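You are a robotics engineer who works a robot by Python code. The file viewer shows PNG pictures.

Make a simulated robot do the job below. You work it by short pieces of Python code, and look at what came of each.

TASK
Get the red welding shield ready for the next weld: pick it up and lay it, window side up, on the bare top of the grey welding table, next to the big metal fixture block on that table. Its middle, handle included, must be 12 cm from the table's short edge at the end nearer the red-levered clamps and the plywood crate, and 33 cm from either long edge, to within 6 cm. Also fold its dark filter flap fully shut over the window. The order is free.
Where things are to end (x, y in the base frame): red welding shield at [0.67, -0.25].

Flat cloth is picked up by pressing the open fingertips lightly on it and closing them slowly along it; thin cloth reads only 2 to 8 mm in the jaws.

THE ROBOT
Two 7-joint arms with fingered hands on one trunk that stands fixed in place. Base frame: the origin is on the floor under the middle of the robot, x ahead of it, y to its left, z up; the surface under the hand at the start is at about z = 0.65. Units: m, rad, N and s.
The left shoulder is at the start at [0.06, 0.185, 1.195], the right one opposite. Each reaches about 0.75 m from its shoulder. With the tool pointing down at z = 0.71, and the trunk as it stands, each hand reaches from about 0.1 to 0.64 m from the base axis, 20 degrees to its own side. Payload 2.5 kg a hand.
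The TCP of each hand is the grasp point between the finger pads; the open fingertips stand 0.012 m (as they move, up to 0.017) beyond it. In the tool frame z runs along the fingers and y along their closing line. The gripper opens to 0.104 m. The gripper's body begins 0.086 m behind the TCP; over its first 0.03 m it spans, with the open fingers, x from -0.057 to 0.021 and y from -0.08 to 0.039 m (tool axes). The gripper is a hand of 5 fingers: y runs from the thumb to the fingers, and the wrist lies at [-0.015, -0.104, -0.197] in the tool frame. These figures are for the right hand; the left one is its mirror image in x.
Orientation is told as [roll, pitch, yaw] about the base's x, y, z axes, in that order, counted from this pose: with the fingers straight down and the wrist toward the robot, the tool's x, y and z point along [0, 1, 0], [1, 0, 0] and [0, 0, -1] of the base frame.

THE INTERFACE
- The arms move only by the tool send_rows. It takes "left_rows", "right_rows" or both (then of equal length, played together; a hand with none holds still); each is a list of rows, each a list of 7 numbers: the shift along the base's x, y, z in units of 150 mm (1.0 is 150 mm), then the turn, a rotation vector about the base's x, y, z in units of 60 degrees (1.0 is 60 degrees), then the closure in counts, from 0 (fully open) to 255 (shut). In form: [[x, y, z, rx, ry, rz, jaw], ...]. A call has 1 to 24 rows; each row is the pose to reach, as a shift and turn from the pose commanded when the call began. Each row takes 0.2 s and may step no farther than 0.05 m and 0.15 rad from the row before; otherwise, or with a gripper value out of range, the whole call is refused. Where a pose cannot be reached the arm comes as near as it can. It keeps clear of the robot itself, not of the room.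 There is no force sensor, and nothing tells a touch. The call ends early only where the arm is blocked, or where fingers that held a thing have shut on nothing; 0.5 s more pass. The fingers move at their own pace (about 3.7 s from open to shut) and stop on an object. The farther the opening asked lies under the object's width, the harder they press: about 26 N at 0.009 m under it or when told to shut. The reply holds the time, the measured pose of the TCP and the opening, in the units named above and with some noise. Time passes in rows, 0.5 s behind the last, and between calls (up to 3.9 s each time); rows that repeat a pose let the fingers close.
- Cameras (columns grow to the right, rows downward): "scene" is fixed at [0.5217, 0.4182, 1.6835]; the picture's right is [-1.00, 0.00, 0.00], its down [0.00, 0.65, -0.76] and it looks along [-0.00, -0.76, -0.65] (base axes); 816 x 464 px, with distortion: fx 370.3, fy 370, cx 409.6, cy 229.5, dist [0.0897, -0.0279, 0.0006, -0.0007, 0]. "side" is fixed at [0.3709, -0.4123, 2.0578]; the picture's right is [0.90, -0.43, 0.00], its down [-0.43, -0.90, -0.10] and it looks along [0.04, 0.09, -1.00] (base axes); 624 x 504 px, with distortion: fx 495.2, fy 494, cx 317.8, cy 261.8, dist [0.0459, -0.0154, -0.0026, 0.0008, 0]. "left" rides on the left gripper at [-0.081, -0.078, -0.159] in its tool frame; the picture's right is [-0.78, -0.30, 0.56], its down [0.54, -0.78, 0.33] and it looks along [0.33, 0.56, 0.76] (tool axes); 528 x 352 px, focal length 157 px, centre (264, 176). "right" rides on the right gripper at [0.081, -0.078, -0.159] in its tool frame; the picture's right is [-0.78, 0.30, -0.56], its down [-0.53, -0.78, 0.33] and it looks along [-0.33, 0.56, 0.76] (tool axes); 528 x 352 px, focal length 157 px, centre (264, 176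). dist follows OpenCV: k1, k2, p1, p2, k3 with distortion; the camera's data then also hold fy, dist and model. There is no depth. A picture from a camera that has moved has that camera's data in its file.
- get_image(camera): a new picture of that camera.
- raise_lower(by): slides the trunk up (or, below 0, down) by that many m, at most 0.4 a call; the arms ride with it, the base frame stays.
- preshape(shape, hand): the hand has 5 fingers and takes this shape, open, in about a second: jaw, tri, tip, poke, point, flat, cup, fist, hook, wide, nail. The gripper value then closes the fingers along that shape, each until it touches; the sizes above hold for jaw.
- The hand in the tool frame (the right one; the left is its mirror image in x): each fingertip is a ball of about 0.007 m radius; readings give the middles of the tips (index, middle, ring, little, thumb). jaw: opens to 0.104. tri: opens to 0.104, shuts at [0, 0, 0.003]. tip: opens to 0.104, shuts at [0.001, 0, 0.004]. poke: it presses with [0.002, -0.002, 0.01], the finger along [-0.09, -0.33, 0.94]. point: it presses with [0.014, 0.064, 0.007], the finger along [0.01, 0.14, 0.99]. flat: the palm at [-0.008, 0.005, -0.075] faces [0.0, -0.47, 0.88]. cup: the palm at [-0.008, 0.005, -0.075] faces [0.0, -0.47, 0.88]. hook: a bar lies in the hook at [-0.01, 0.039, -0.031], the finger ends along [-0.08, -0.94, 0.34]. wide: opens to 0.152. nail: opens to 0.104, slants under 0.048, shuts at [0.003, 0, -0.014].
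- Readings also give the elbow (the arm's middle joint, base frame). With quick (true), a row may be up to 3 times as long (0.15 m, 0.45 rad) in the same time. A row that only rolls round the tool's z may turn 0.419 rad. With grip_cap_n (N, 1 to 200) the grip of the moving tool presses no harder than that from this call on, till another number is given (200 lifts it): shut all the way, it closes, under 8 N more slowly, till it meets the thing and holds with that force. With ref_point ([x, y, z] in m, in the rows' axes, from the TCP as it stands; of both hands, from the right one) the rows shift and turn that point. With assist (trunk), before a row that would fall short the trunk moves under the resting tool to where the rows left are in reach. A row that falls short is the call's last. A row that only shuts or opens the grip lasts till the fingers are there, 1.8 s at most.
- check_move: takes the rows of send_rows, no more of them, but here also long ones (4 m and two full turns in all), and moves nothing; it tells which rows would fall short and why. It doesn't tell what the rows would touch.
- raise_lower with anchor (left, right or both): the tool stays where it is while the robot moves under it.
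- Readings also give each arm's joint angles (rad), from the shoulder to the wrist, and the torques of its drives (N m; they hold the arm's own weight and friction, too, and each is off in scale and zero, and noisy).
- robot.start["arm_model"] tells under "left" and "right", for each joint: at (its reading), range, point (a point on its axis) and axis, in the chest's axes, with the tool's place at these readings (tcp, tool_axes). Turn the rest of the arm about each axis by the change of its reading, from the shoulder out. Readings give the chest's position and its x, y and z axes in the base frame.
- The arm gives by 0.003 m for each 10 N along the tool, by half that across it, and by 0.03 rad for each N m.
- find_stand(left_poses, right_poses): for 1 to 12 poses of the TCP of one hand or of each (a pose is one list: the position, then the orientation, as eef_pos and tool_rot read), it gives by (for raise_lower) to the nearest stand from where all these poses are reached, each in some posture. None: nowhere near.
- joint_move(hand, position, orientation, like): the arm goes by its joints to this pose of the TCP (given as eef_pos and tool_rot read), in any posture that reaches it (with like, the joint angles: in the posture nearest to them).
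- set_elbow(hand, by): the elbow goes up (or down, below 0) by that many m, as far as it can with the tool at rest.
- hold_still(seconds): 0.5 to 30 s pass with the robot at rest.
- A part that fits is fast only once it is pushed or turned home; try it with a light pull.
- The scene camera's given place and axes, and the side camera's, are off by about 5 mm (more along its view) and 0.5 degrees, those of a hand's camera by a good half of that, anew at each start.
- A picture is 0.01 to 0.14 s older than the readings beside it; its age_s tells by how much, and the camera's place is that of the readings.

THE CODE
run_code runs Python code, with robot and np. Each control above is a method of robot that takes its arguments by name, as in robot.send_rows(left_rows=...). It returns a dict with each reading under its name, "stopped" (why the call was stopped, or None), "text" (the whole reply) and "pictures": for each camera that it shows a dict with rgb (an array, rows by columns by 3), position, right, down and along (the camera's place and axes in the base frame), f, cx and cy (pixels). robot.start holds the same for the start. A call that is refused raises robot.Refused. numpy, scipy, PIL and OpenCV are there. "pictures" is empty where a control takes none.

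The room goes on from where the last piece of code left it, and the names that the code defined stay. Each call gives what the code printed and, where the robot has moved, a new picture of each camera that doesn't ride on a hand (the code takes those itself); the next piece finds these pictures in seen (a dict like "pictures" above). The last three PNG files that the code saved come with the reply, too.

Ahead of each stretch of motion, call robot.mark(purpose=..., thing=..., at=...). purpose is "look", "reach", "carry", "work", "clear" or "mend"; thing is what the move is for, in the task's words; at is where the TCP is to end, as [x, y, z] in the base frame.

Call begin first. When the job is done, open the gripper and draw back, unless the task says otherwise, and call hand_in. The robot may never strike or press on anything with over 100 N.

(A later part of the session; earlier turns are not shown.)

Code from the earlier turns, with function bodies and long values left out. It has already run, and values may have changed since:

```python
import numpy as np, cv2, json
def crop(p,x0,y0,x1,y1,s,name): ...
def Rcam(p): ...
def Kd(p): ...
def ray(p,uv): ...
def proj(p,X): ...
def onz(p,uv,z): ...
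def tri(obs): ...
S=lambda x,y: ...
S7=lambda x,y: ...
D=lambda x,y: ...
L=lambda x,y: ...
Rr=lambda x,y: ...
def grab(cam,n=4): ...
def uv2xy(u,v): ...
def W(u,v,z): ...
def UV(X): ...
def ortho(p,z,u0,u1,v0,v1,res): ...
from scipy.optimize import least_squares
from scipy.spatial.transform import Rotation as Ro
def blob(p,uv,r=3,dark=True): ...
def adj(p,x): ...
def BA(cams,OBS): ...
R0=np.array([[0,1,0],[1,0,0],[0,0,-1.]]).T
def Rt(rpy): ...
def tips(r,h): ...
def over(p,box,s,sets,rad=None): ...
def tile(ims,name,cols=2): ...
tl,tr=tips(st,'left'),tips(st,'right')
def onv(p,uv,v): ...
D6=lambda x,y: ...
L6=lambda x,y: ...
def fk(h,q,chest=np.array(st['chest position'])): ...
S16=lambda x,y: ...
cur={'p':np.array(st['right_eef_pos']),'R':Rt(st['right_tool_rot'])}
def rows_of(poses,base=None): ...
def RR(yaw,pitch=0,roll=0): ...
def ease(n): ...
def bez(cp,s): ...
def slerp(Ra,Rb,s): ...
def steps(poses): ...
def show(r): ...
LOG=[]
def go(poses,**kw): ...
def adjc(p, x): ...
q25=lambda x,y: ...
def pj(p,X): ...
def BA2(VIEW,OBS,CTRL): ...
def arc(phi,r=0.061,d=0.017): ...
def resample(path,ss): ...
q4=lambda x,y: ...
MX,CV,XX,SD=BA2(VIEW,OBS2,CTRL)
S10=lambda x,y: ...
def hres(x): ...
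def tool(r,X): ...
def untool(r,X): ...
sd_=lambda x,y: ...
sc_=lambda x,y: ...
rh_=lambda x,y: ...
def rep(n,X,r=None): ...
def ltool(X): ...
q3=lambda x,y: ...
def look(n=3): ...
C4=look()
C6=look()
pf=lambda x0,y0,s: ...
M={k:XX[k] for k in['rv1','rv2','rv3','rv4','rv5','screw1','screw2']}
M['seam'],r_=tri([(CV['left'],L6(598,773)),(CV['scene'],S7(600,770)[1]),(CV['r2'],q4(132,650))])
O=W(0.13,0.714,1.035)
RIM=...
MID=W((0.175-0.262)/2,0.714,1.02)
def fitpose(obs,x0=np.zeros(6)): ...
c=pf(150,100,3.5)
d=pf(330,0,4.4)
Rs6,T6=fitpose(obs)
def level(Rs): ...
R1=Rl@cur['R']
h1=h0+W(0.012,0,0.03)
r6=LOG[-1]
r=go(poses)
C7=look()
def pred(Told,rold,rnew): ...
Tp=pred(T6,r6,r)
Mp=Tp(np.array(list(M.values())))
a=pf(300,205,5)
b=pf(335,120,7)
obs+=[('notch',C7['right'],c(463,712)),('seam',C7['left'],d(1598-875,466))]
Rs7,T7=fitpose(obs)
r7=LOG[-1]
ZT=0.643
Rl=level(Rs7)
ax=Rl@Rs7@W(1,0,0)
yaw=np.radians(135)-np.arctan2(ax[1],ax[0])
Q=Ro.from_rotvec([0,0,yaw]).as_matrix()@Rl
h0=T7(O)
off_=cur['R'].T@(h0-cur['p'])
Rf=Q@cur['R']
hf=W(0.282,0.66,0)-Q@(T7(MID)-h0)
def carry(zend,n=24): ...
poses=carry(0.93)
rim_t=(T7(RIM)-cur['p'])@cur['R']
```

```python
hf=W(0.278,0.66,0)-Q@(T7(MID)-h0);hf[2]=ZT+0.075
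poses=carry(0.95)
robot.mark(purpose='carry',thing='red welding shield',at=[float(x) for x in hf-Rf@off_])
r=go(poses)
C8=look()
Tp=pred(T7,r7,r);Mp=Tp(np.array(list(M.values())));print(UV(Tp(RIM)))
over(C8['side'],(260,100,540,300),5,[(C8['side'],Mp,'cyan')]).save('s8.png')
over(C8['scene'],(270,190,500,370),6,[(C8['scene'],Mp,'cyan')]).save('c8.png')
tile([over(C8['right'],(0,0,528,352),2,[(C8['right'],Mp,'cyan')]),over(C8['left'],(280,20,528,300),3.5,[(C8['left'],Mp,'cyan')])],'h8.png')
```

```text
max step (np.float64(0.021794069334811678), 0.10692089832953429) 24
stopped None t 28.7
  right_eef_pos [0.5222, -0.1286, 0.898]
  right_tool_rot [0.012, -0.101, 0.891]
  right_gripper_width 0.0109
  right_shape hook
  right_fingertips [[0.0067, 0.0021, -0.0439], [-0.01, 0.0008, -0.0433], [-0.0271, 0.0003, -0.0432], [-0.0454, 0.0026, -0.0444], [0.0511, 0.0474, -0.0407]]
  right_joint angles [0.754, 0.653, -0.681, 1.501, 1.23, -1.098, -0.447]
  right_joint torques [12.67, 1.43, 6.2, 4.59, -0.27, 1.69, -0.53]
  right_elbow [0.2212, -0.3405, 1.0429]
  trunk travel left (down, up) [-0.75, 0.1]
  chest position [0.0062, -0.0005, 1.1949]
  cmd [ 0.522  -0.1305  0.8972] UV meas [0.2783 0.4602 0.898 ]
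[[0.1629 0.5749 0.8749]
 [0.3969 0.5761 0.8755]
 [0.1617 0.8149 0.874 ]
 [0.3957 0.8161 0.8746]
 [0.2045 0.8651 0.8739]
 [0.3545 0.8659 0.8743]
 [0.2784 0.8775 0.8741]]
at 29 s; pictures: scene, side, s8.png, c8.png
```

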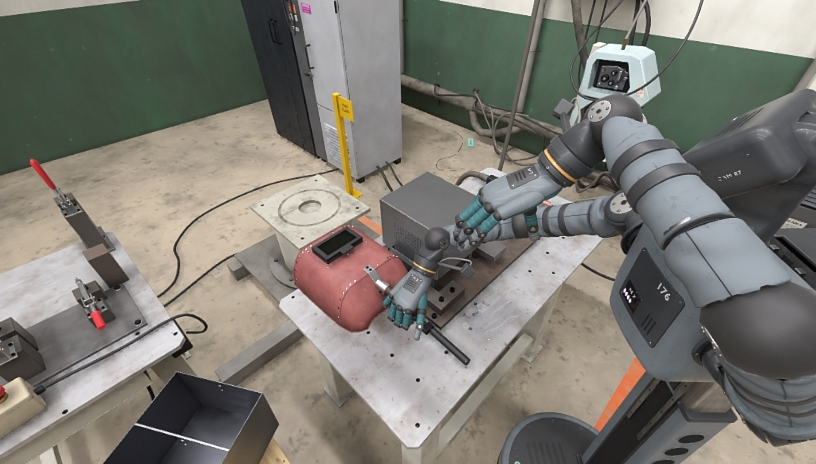

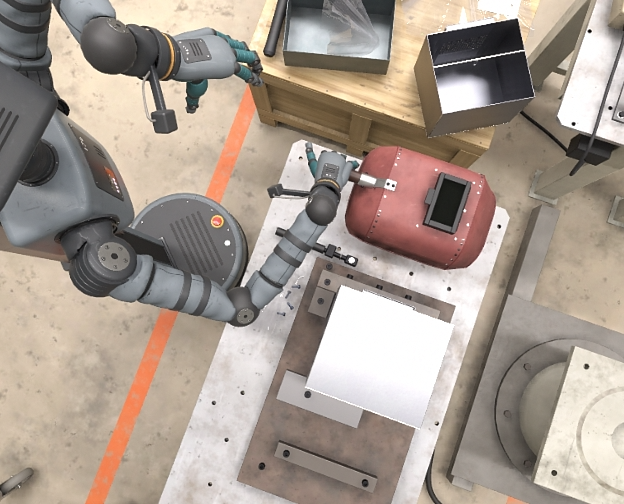

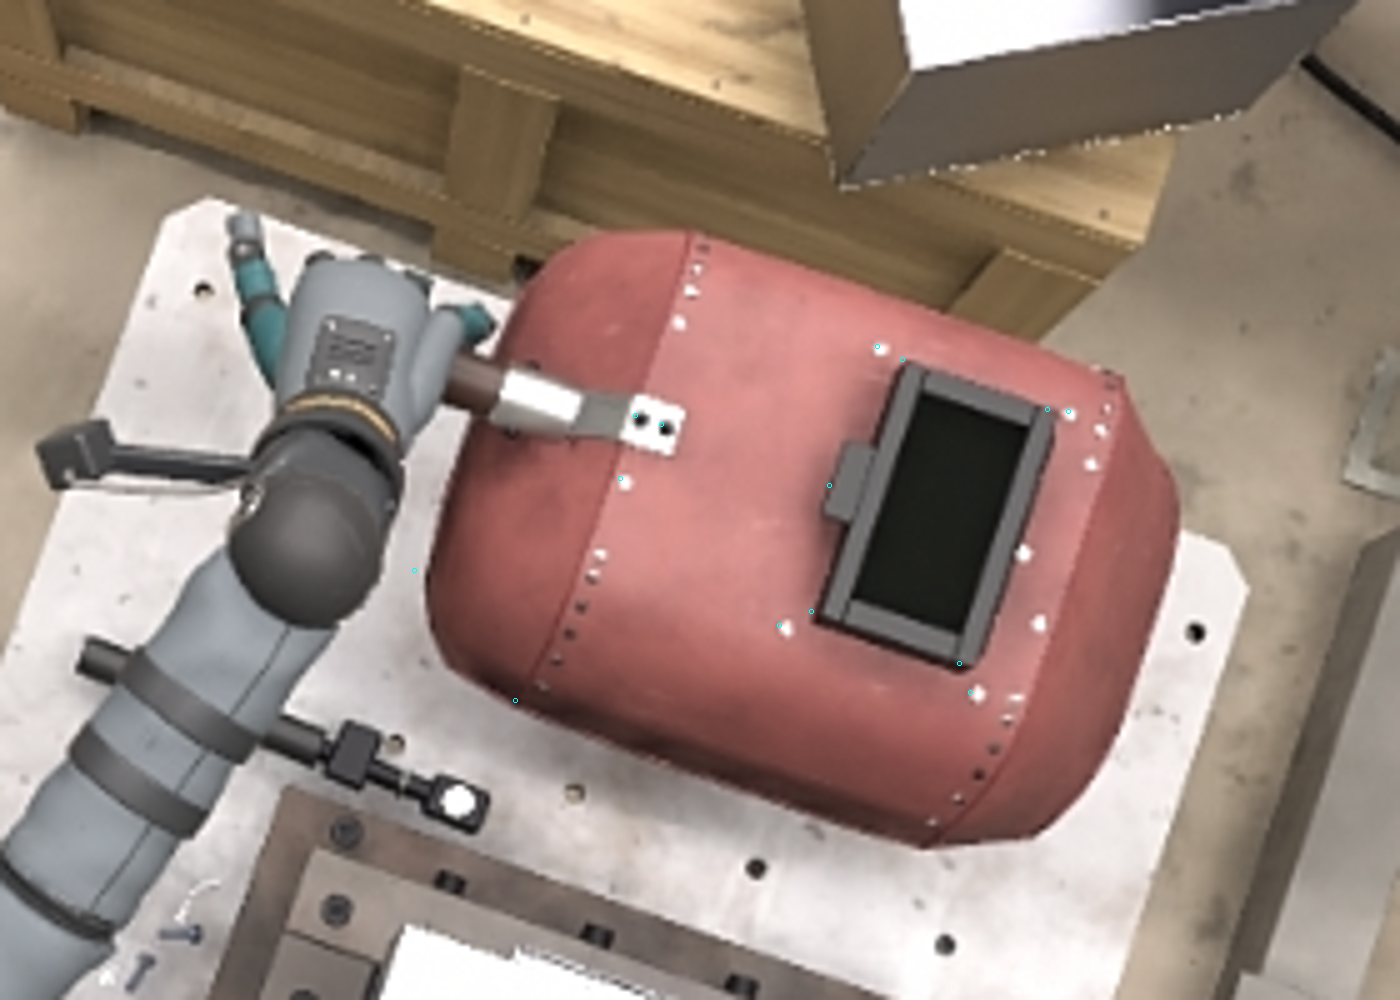

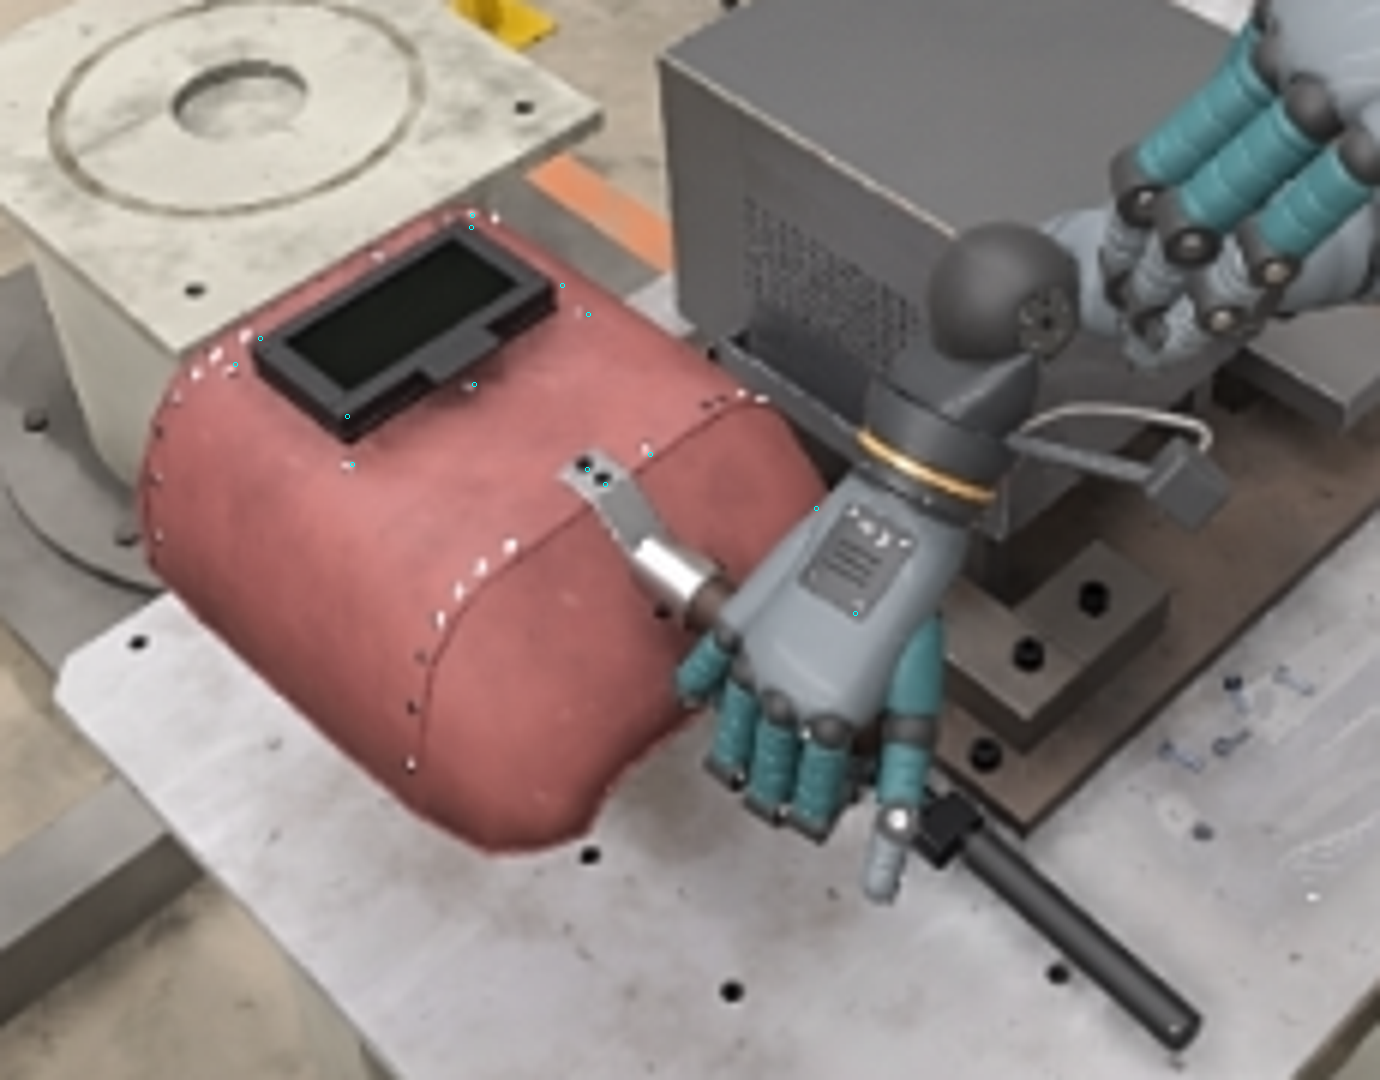

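```python
r8=LOG[-1]
r=robot.raise_lower(by=-0.17);LOG.append(r)
cur['p']=cur['p']+[0,0,-0.17];show(r)
C9=look()
Tp=pred(T7,r7,r);Mp=Tp(np.array(list(M.values())));print(UV(Tp(RIM)))
over(C9['side'],(260,110,520,300),5,[(C9['side'],Mp,'cyan')]).save('s9.png')
over(C9['scene'],(270,230,480,400),6,[(C9['scene'],Mp,'cyan')]).save('c9.png')
tile([over(C9['right'],(0,0,528,352),2,[(C9['right'],Mp,'cyan')]),over(C9['left'],(280,20,528,260),4,[(C9['left'],Mp,'cyan')])],'h9.png')
```

```text
stopped None t 31.3
  right_eef_pos [0.5218, -0.1291, 0.7295]
  right_tool_rot [0.012, -0.106, 0.892]
  right_gripper_width 0.0109
  right_shape hook
  right_fingertips [[0.0067, 0.0021, -0.0439], [-0.01, 0.0008, -0.0433], [-0.0271, 0.0003, -0.0432], [-0.0454, 0.0026, -0.0444], [0.0511, 0.0474, -0.0407]]
  right_joint angles [0.761, 0.661, -0.695, 1.503, 1.239, -1.089, -0.443]
  right_joint torques [11.81, 1.72, 6.08, 4.33, -0.3, 1.93, -0.61]
  right_elbow [0.2272, -0.3431, 0.8742]
  trunk travel left (down, up) [-0.58, 0.27]
  chest position [0.005, -0.0012, 1.0259]
  cmd [ 0.522  -0.1305  0.7272] UV meas [0.2777 0.4603 0.7295]
[[0.1625 0.5751 0.7058]
 [0.3965 0.576  0.7075]
 [0.1616 0.8151 0.7048]
 [0.3956 0.816  0.7065]
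 [0.2044 0.8652 0.7049]
 [0.3544 0.8658 0.706 ]
 [0.2783 0.8775 0.7054]]
at 31 s; pictures: scene, side, s9.png, c9.png
```

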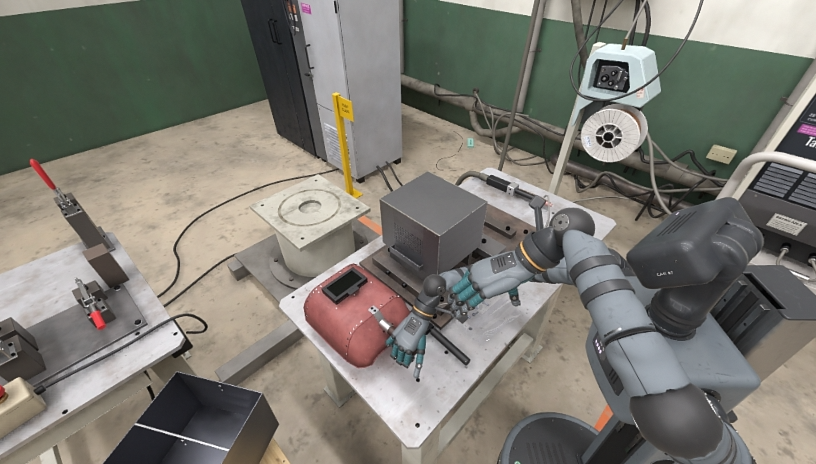

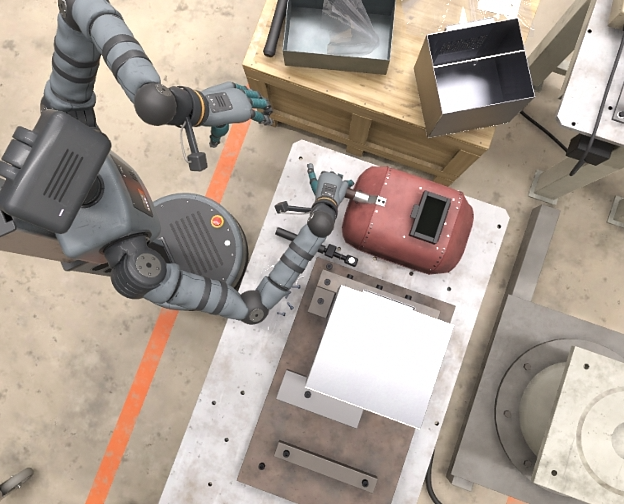

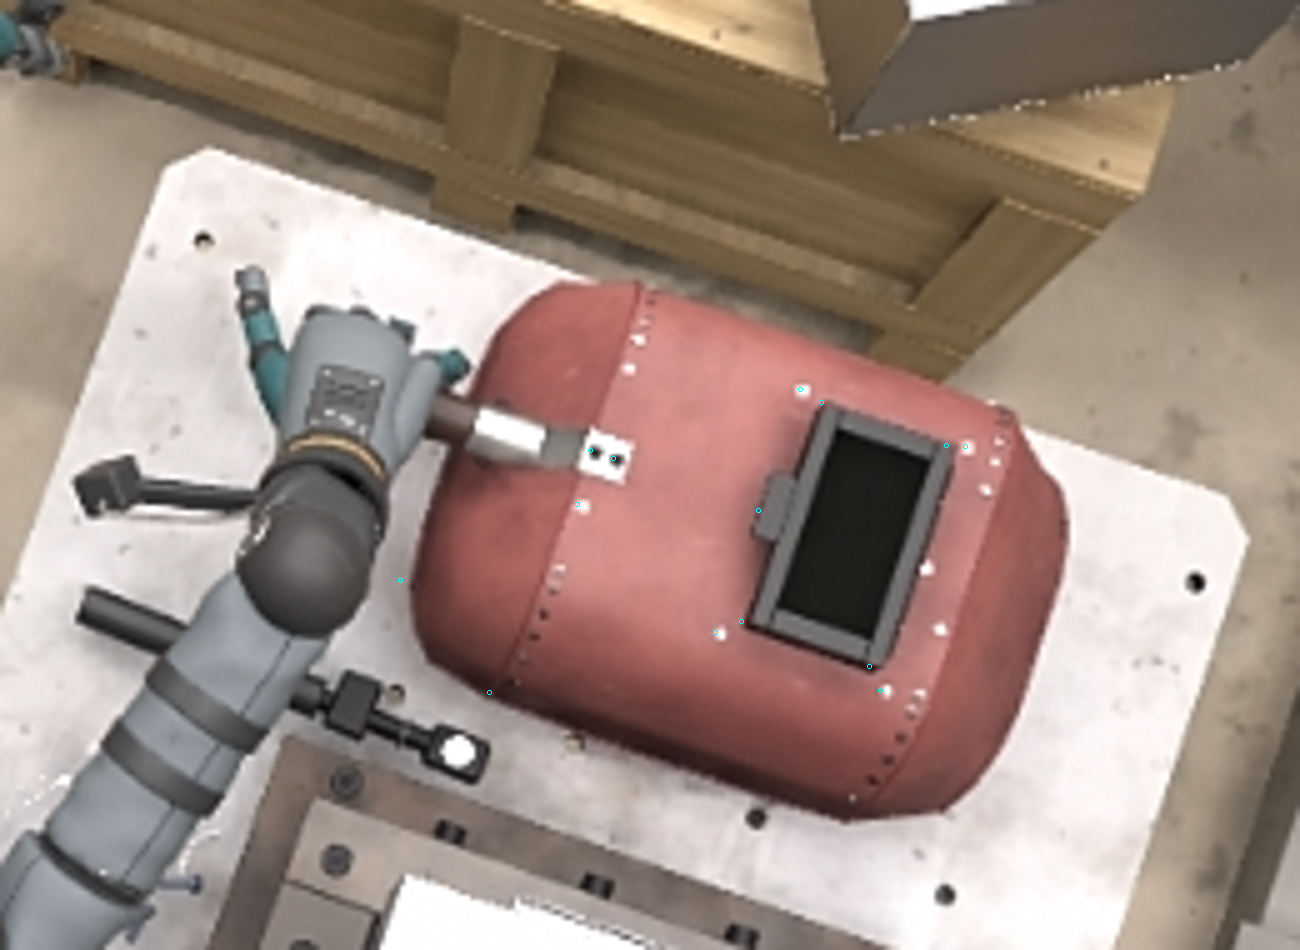

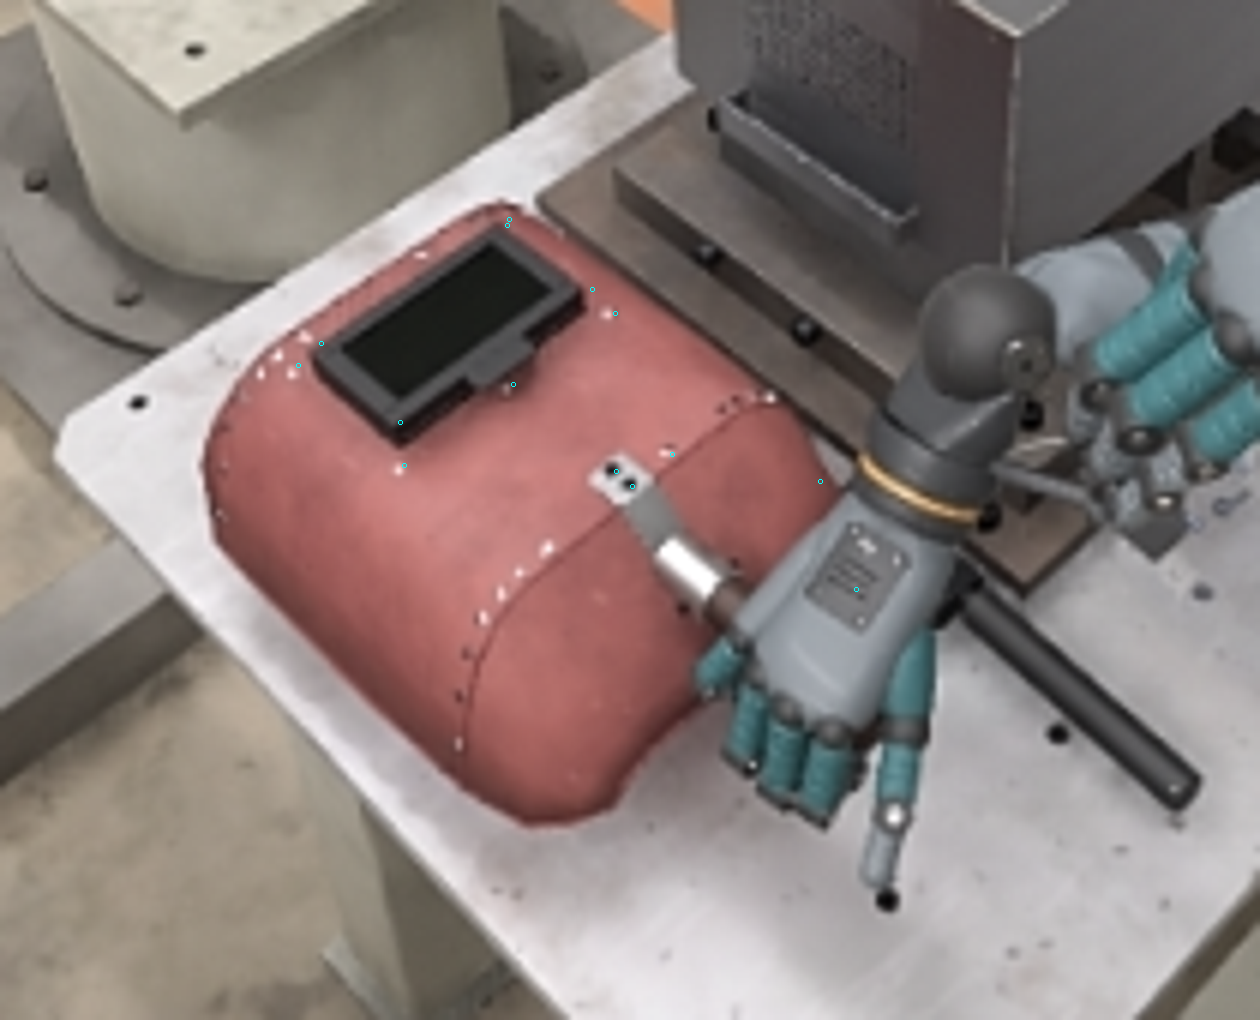

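```python
a=pf(260,110,5);b=pf(270,230,6)
obs=[(k,C9['side'],a(*uv)) for k,uv in {'rv1':(719,633),'rv3':(803,390),'rv4':(582,506),'rv5':(884,691),'rv6':(966,447),'screw1':(595,452),'screw2':(617,459)}.items()]
obs+=[(k,C9['scene'],b(*uv)) for k,uv in {'rv1':(607,314),'rv2':(508,388),'rv3':(400,469),'rv4':(668,452),'rv6':(291,373),'screw1':(629,484),'screw2':(612,469)}.items()]
x0=np.r_[Tp(O)-O,0,0,np.pi/2]
Rs9,T9=fitpose(obs,x0);r9=LOG[-1]
print(Ro.from_matrix(level(Rs9)).as_rotvec(degrees=True))
hs=np.array([XX[k] for k in XX if k[0]=='h'])
tile([over(C9['right'],(0,0,528,352),2,[(C9['right'],hs,'blue')]),over(C9['left'],(280,20,528,260),4,[(C9['left'],hs,'blue'),(C9['left'],T9(np.array(list(M.values()))),'cyan')])],'h9b.png',1)
```

```text
res [ 0.3 -0.   0.  -0.   0.1 -0.1  0.2 -0.2  0.1 -0.1  0.2 -0.2  0.3  0.1  0.5  0.3  0.2 -0.1  0.2 -0.1  0.1  0.   0.6  0.  -0.   0.   0.1  0.1]
handle pt [0.2783 0.4874 0.7858] rot(u,v,z) deg [ 1.3741  1.8253 90.35  ] mid [ 0.6645 -0.2693  0.7646] [0.2795 0.6603 0.7646]
[[0.1623 0.5754 0.707 ]
 [0.3963 0.574  0.7082]
 [0.1638 0.8153 0.6985]
 [0.3978 0.8138 0.6997]
 [0.2071 0.865  0.6969]
 [0.3571 0.864  0.6977]
 [0.2812 0.8765 0.6969]]
[-1.6381 -1.2412  0.    ]
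at 31 s; pictures: h9b.png
```

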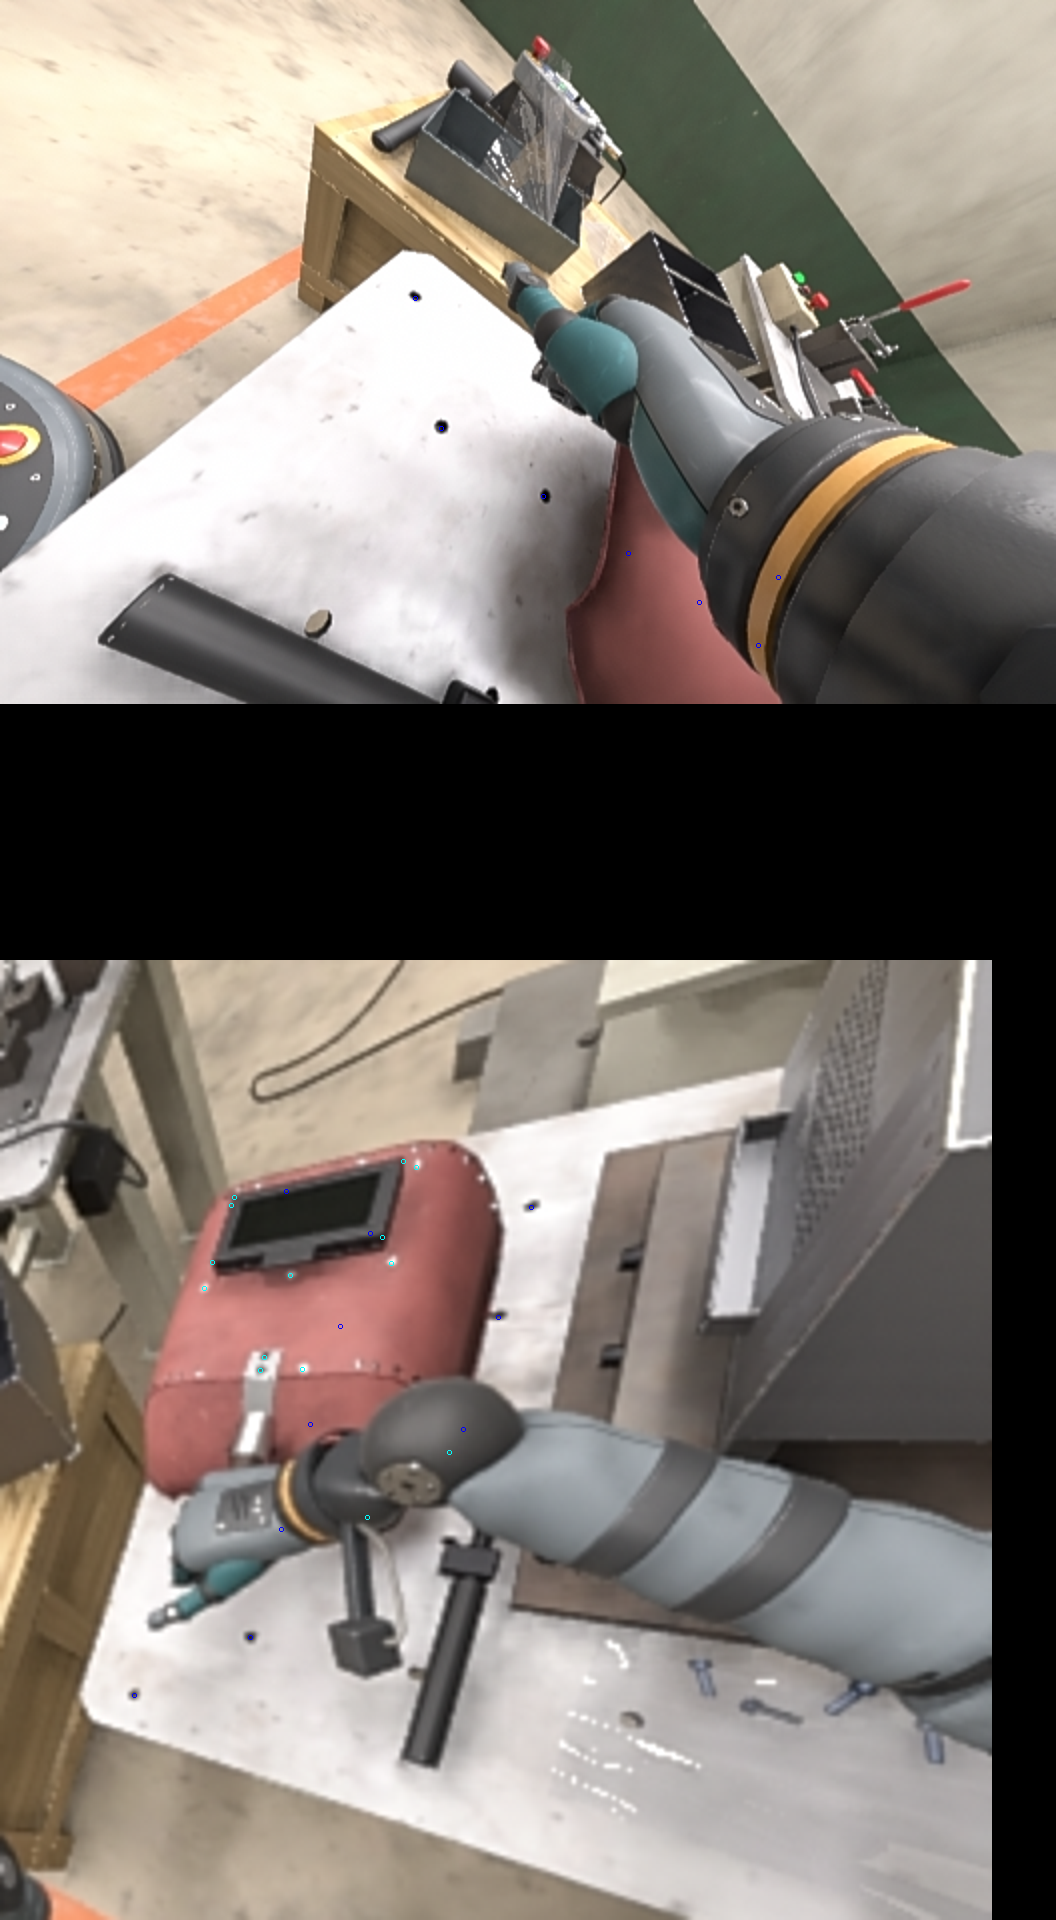

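```python
p0=cur['p'].copy();pe=p0+W(-0.001,0,-0.067)
robot.mark(purpose='carry',thing='red welding shield',at=[float(x) for x in pe])
ss=1-(1-ease(10))**1.3
r=go([(p0+(pe-p0)*s,Rf,255) for s in ss])
C10=look()
Tp=pred(T9,r9,r);Mp=Tp(np.array(list(M.values())));print(UV(Tp(RIM)))
over(C10['side'],(260,110,520,300),5,[(C10['side'],Mp,'cyan')]).save('s10.png')
over(C10['scene'],(270,230,480,400),6,[(C10['scene'],Mp,'cyan')]).save('c10.png')
```

```text
max step (np.float64(0.010908075302988311), 1.9683079165516075e-16) 10
stopped None t 33.8
  right_eef_pos [0.5225, -0.1297, 0.6634]
  right_tool_rot [-0.003, -0.105, 0.897]
  right_gripper_width 0.0106
  right_shape hook
  right_fingertips [[0.0067, 0.0021, -0.0439], [-0.01, 0.0008, -0.0433], [-0.0267, 0.0003, -0.0441], [-0.0439, 0.001, -0.0467], [0.0514, 0.0473, -0.0408]]
  right_joint angles [0.667, 0.604, -0.719, 1.368, 1.222, -0.946, -0.585]
  right_joint torques [8.89, 2.72, 4.12, 3.22, -0.43, 0.98, -0.31]
  right_elbow [0.2161, -0.3286, 0.8525]
  trunk travel left (down, up) [-0.58, 0.27]
  chest position [0.0041, -0.0001, 1.0257]
  cmd [ 0.5213 -0.1312  0.6602] UV meas [0.2778 0.4612 0.6634]
[[0.1627 0.5771 0.6426]
 [0.3967 0.5748 0.6439]
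 [0.1651 0.817  0.6376]
 [0.3991 0.8147 0.6389]
 [0.2086 0.8666 0.6368]
 [0.3586 0.8651 0.6377]
 [0.2827 0.8779 0.637 ]]
at 34 s; pictures: scene, side, s10.png, c10.png
```

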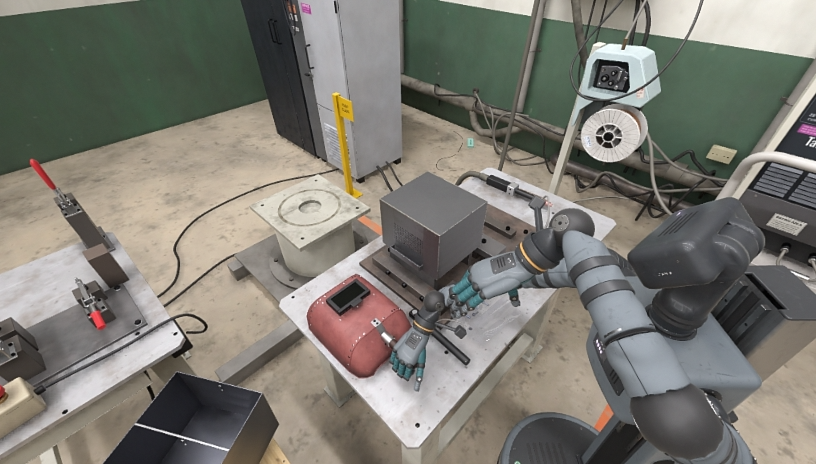

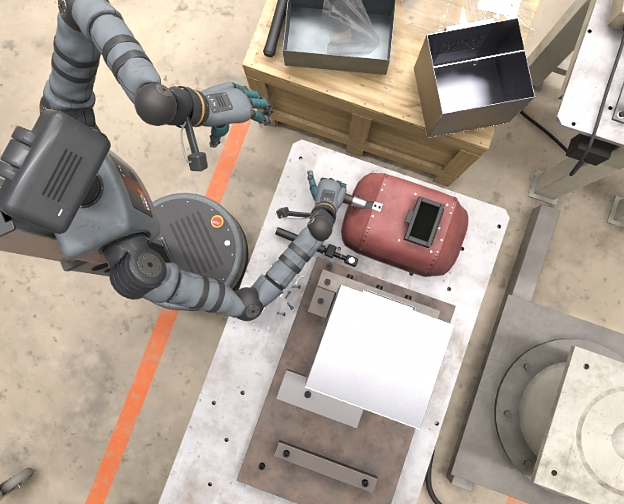

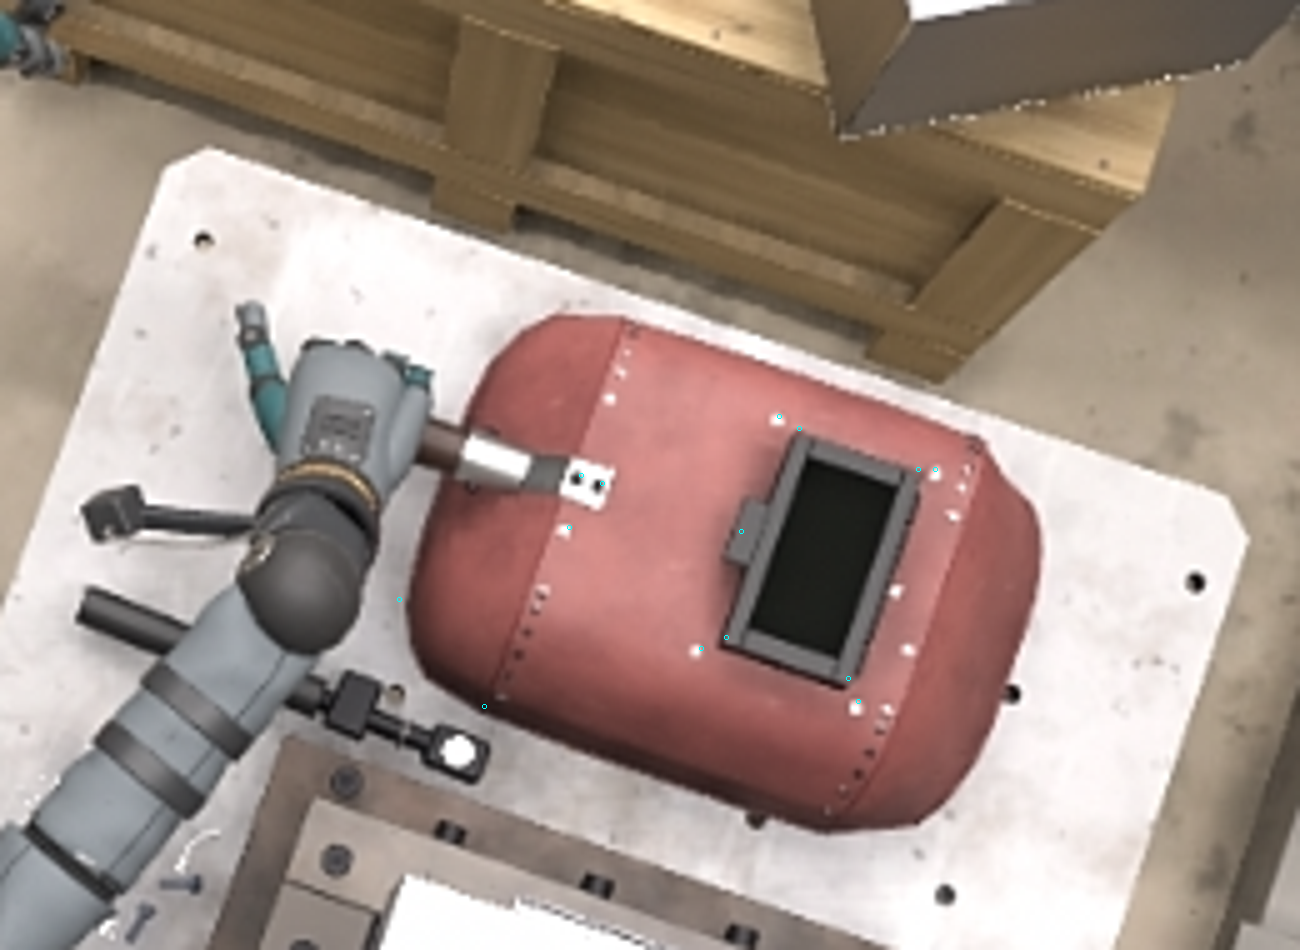

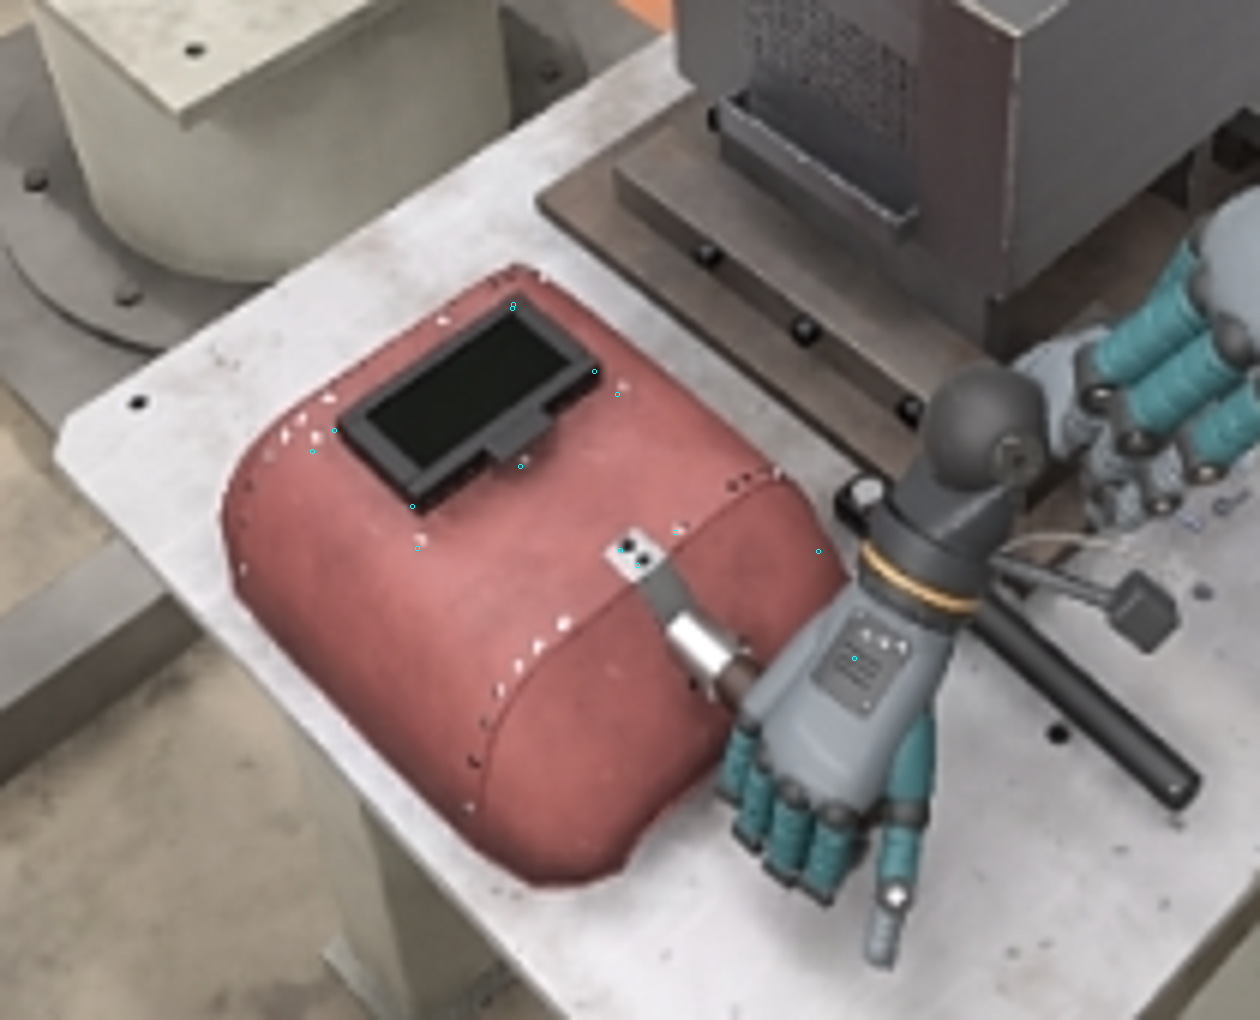

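```python
p0=cur['p'].copy();pe=p0+W(0.02,-0.05,0.19)
robot.mark(purpose='clear',thing='red welding shield',at=[float(x) for x in pe])
r=go([(cur['p'],cur['R'],0)]*2)
cp=[p0,p0+W(0.028,-0.002,0.012),p0+W(0.026,-0.005,0.08),pe]
hpos=UV(Tp(O));print(hpos)
for s in np.linspace(0,1,16):
    p=bez(cp,s);t=UV(tips(r,'right')+p-p0)[:4];print(UV(p),np.hypot(t[:,0]-hpos[0],t[:,2]-0.719)-0.022)
C11=look(2)
tile([over(C11['side'],(290,150,490,290),5,[(C11['side'],Mp,'cyan')]),over(C11['scene'],(295,260,475,400),5,[(C11['scene'],Mp,'cyan')])],'t11.png')
```

```text
max step (np.float64(0.0), 0.0) 2
stopped None t 35.1
  right_eef_pos [0.5222, -0.1298, 0.665]
  right_tool_rot [0.002, -0.112, 0.899]
  right_gripper_width 0.0402
  right_shape hook
  right_fingertips [[0.0075, 0.0332, -0.0168], [-0.0102, 0.0366, -0.0096], [-0.0288, 0.0311, -0.0157], [-0.0472, 0.0212, -0.0298], [0.0498, 0.0481, -0.0426]]
  right_joint angles [0.672, 0.602, -0.714, 1.354, 1.241, -0.951, -0.606]
  right_joint torques [6.56, 2.33, 2.51, 1.01, -0.37, 0.31, -0.08]
  right_elbow [0.2141, -0.3254, 0.857]
  trunk travel left (down, up) [-0.58, 0.27]
  chest position [0.0015, -0.0013, 1.0253]
  cmd [ 0.5213 -0.1312  0.6602] UV meas [0.2775 0.461  0.665 ]
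[0.2784 0.4875 0.7201]
[0.2758 0.4614 0.6602] [0.0224 0.0316 0.0249 0.0092]
[0.281  0.461  0.6634] [0.0239 0.033  0.0264 0.0112]
[0.2855 0.4605 0.668 ] [0.0246 0.0335 0.0271 0.0128]
[0.2892 0.4598 0.674 ] [0.0249 0.0334 0.0274 0.0144]
[0.2923 0.4588 0.6815] [0.0252 0.0332 0.0277 0.0165]
[0.2948 0.4576 0.6904] [0.0262 0.0332 0.0285 0.0198]
[0.2967 0.4559 0.7006] [0.0284 0.0341 0.0304 0.0246]
[0.2981 0.4538 0.7122] [0.0325 0.0366 0.0341 0.0314]
[0.299  0.4511 0.7251] [0.0389 0.0413 0.0401 0.0402]
[0.2994 0.4479 0.7393] [0.0476 0.0484 0.0484 0.051 ]
[0.2995 0.4439 0.7547] [0.0586 0.058  0.059  0.0636]
[0.2993 0.4392 0.7715] [0.0718 0.07   0.0718 0.078 ]
[0.2987 0.4337 0.7894] [0.0868 0.0841 0.0866 0.0941]
[0.2979 0.4273 0.8085] [0.1036 0.1002 0.1032 0.1117]
[0.2969 0.4199 0.8288] [0.122  0.118  0.1215 0.1307]
[0.2958 0.4114 0.8502] [0.1419 0.1375 0.1413 0.1511]
at 35 s; pictures: scene, side, t11.png
```

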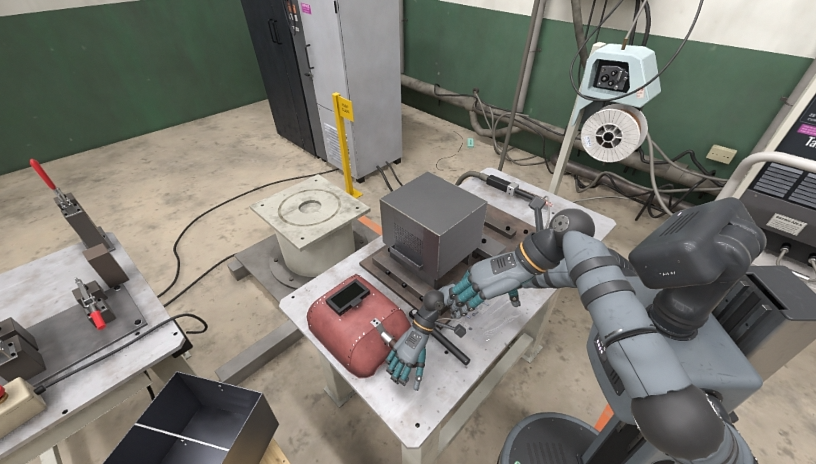

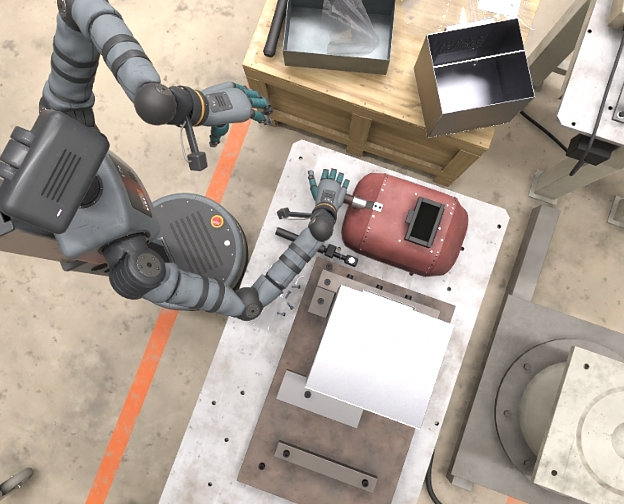

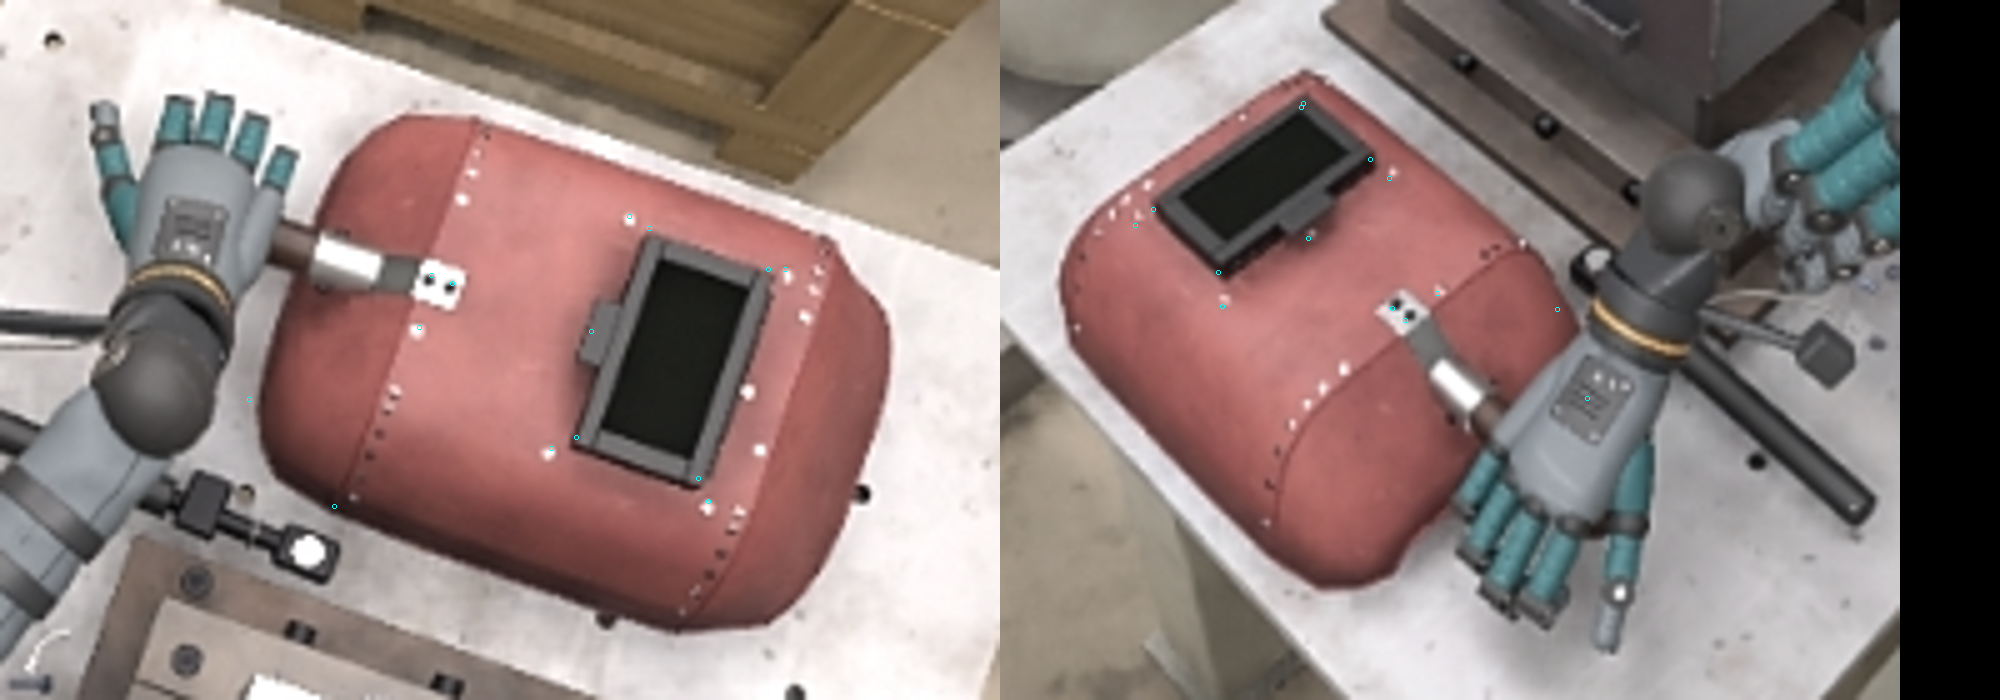

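```python
pe=p0+W(-0.01,-0.07,0.16)
cp=[p0,p0+W(0.028,-0.002,0.014),p0+W(0.032,-0.005,0.09),pe]
robot.mark(purpose='clear',thing='red welding shield',at=[float(x) for x in pe])
r=go([(bez(cp,s),Rf,0) for s in ease(12)])
C12=look(4)
over(C12['side'],(260,110,520,300),5,[]).save('s12.png')
over(C12['scene'],(270,230,480,400),6,[]).save('c12.png')
tile([over(C12['right'],(0,0,528,352),2,[]),over(C12['left'],(280,20,528,200),4.25,[])],'h12.png',1)
```

```text
max step (np.float64(0.026501142517367845), 0.0) 12
stopped None t 38.1
  right_eef_pos [0.4646, -0.0876, 0.8214]
  right_tool_rot [0.011, -0.102, 0.896]
  right_gripper_width 0.0402
  right_shape hook
  right_fingertips [[0.0075, 0.0332, -0.0168], [-0.0102, 0.0366, -0.0096], [-0.0288, 0.0311, -0.0157], [-0.0472, 0.0212, -0.0298], [0.0492, 0.0477, -0.0419]]
  right_joint angles [0.843, 0.71, -0.661, 1.901, 1.187, -1.311, -0.058]
  right_joint torques [9.24, 0.88, 4.88, 2.0, 0.11, 1.07, -0.03]
  right_elbow [0.2284, -0.352, 0.8946]
  trunk travel left (down, up) [-0.58, 0.27]
  chest position [0.0042, -0.0005, 1.0247]
  cmd [ 0.4647 -0.0888  0.8202] UV meas [0.2666 0.3905 0.8214]
at 38 s; pictures: scene, side, s12.png, c12.png, h12.png
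```

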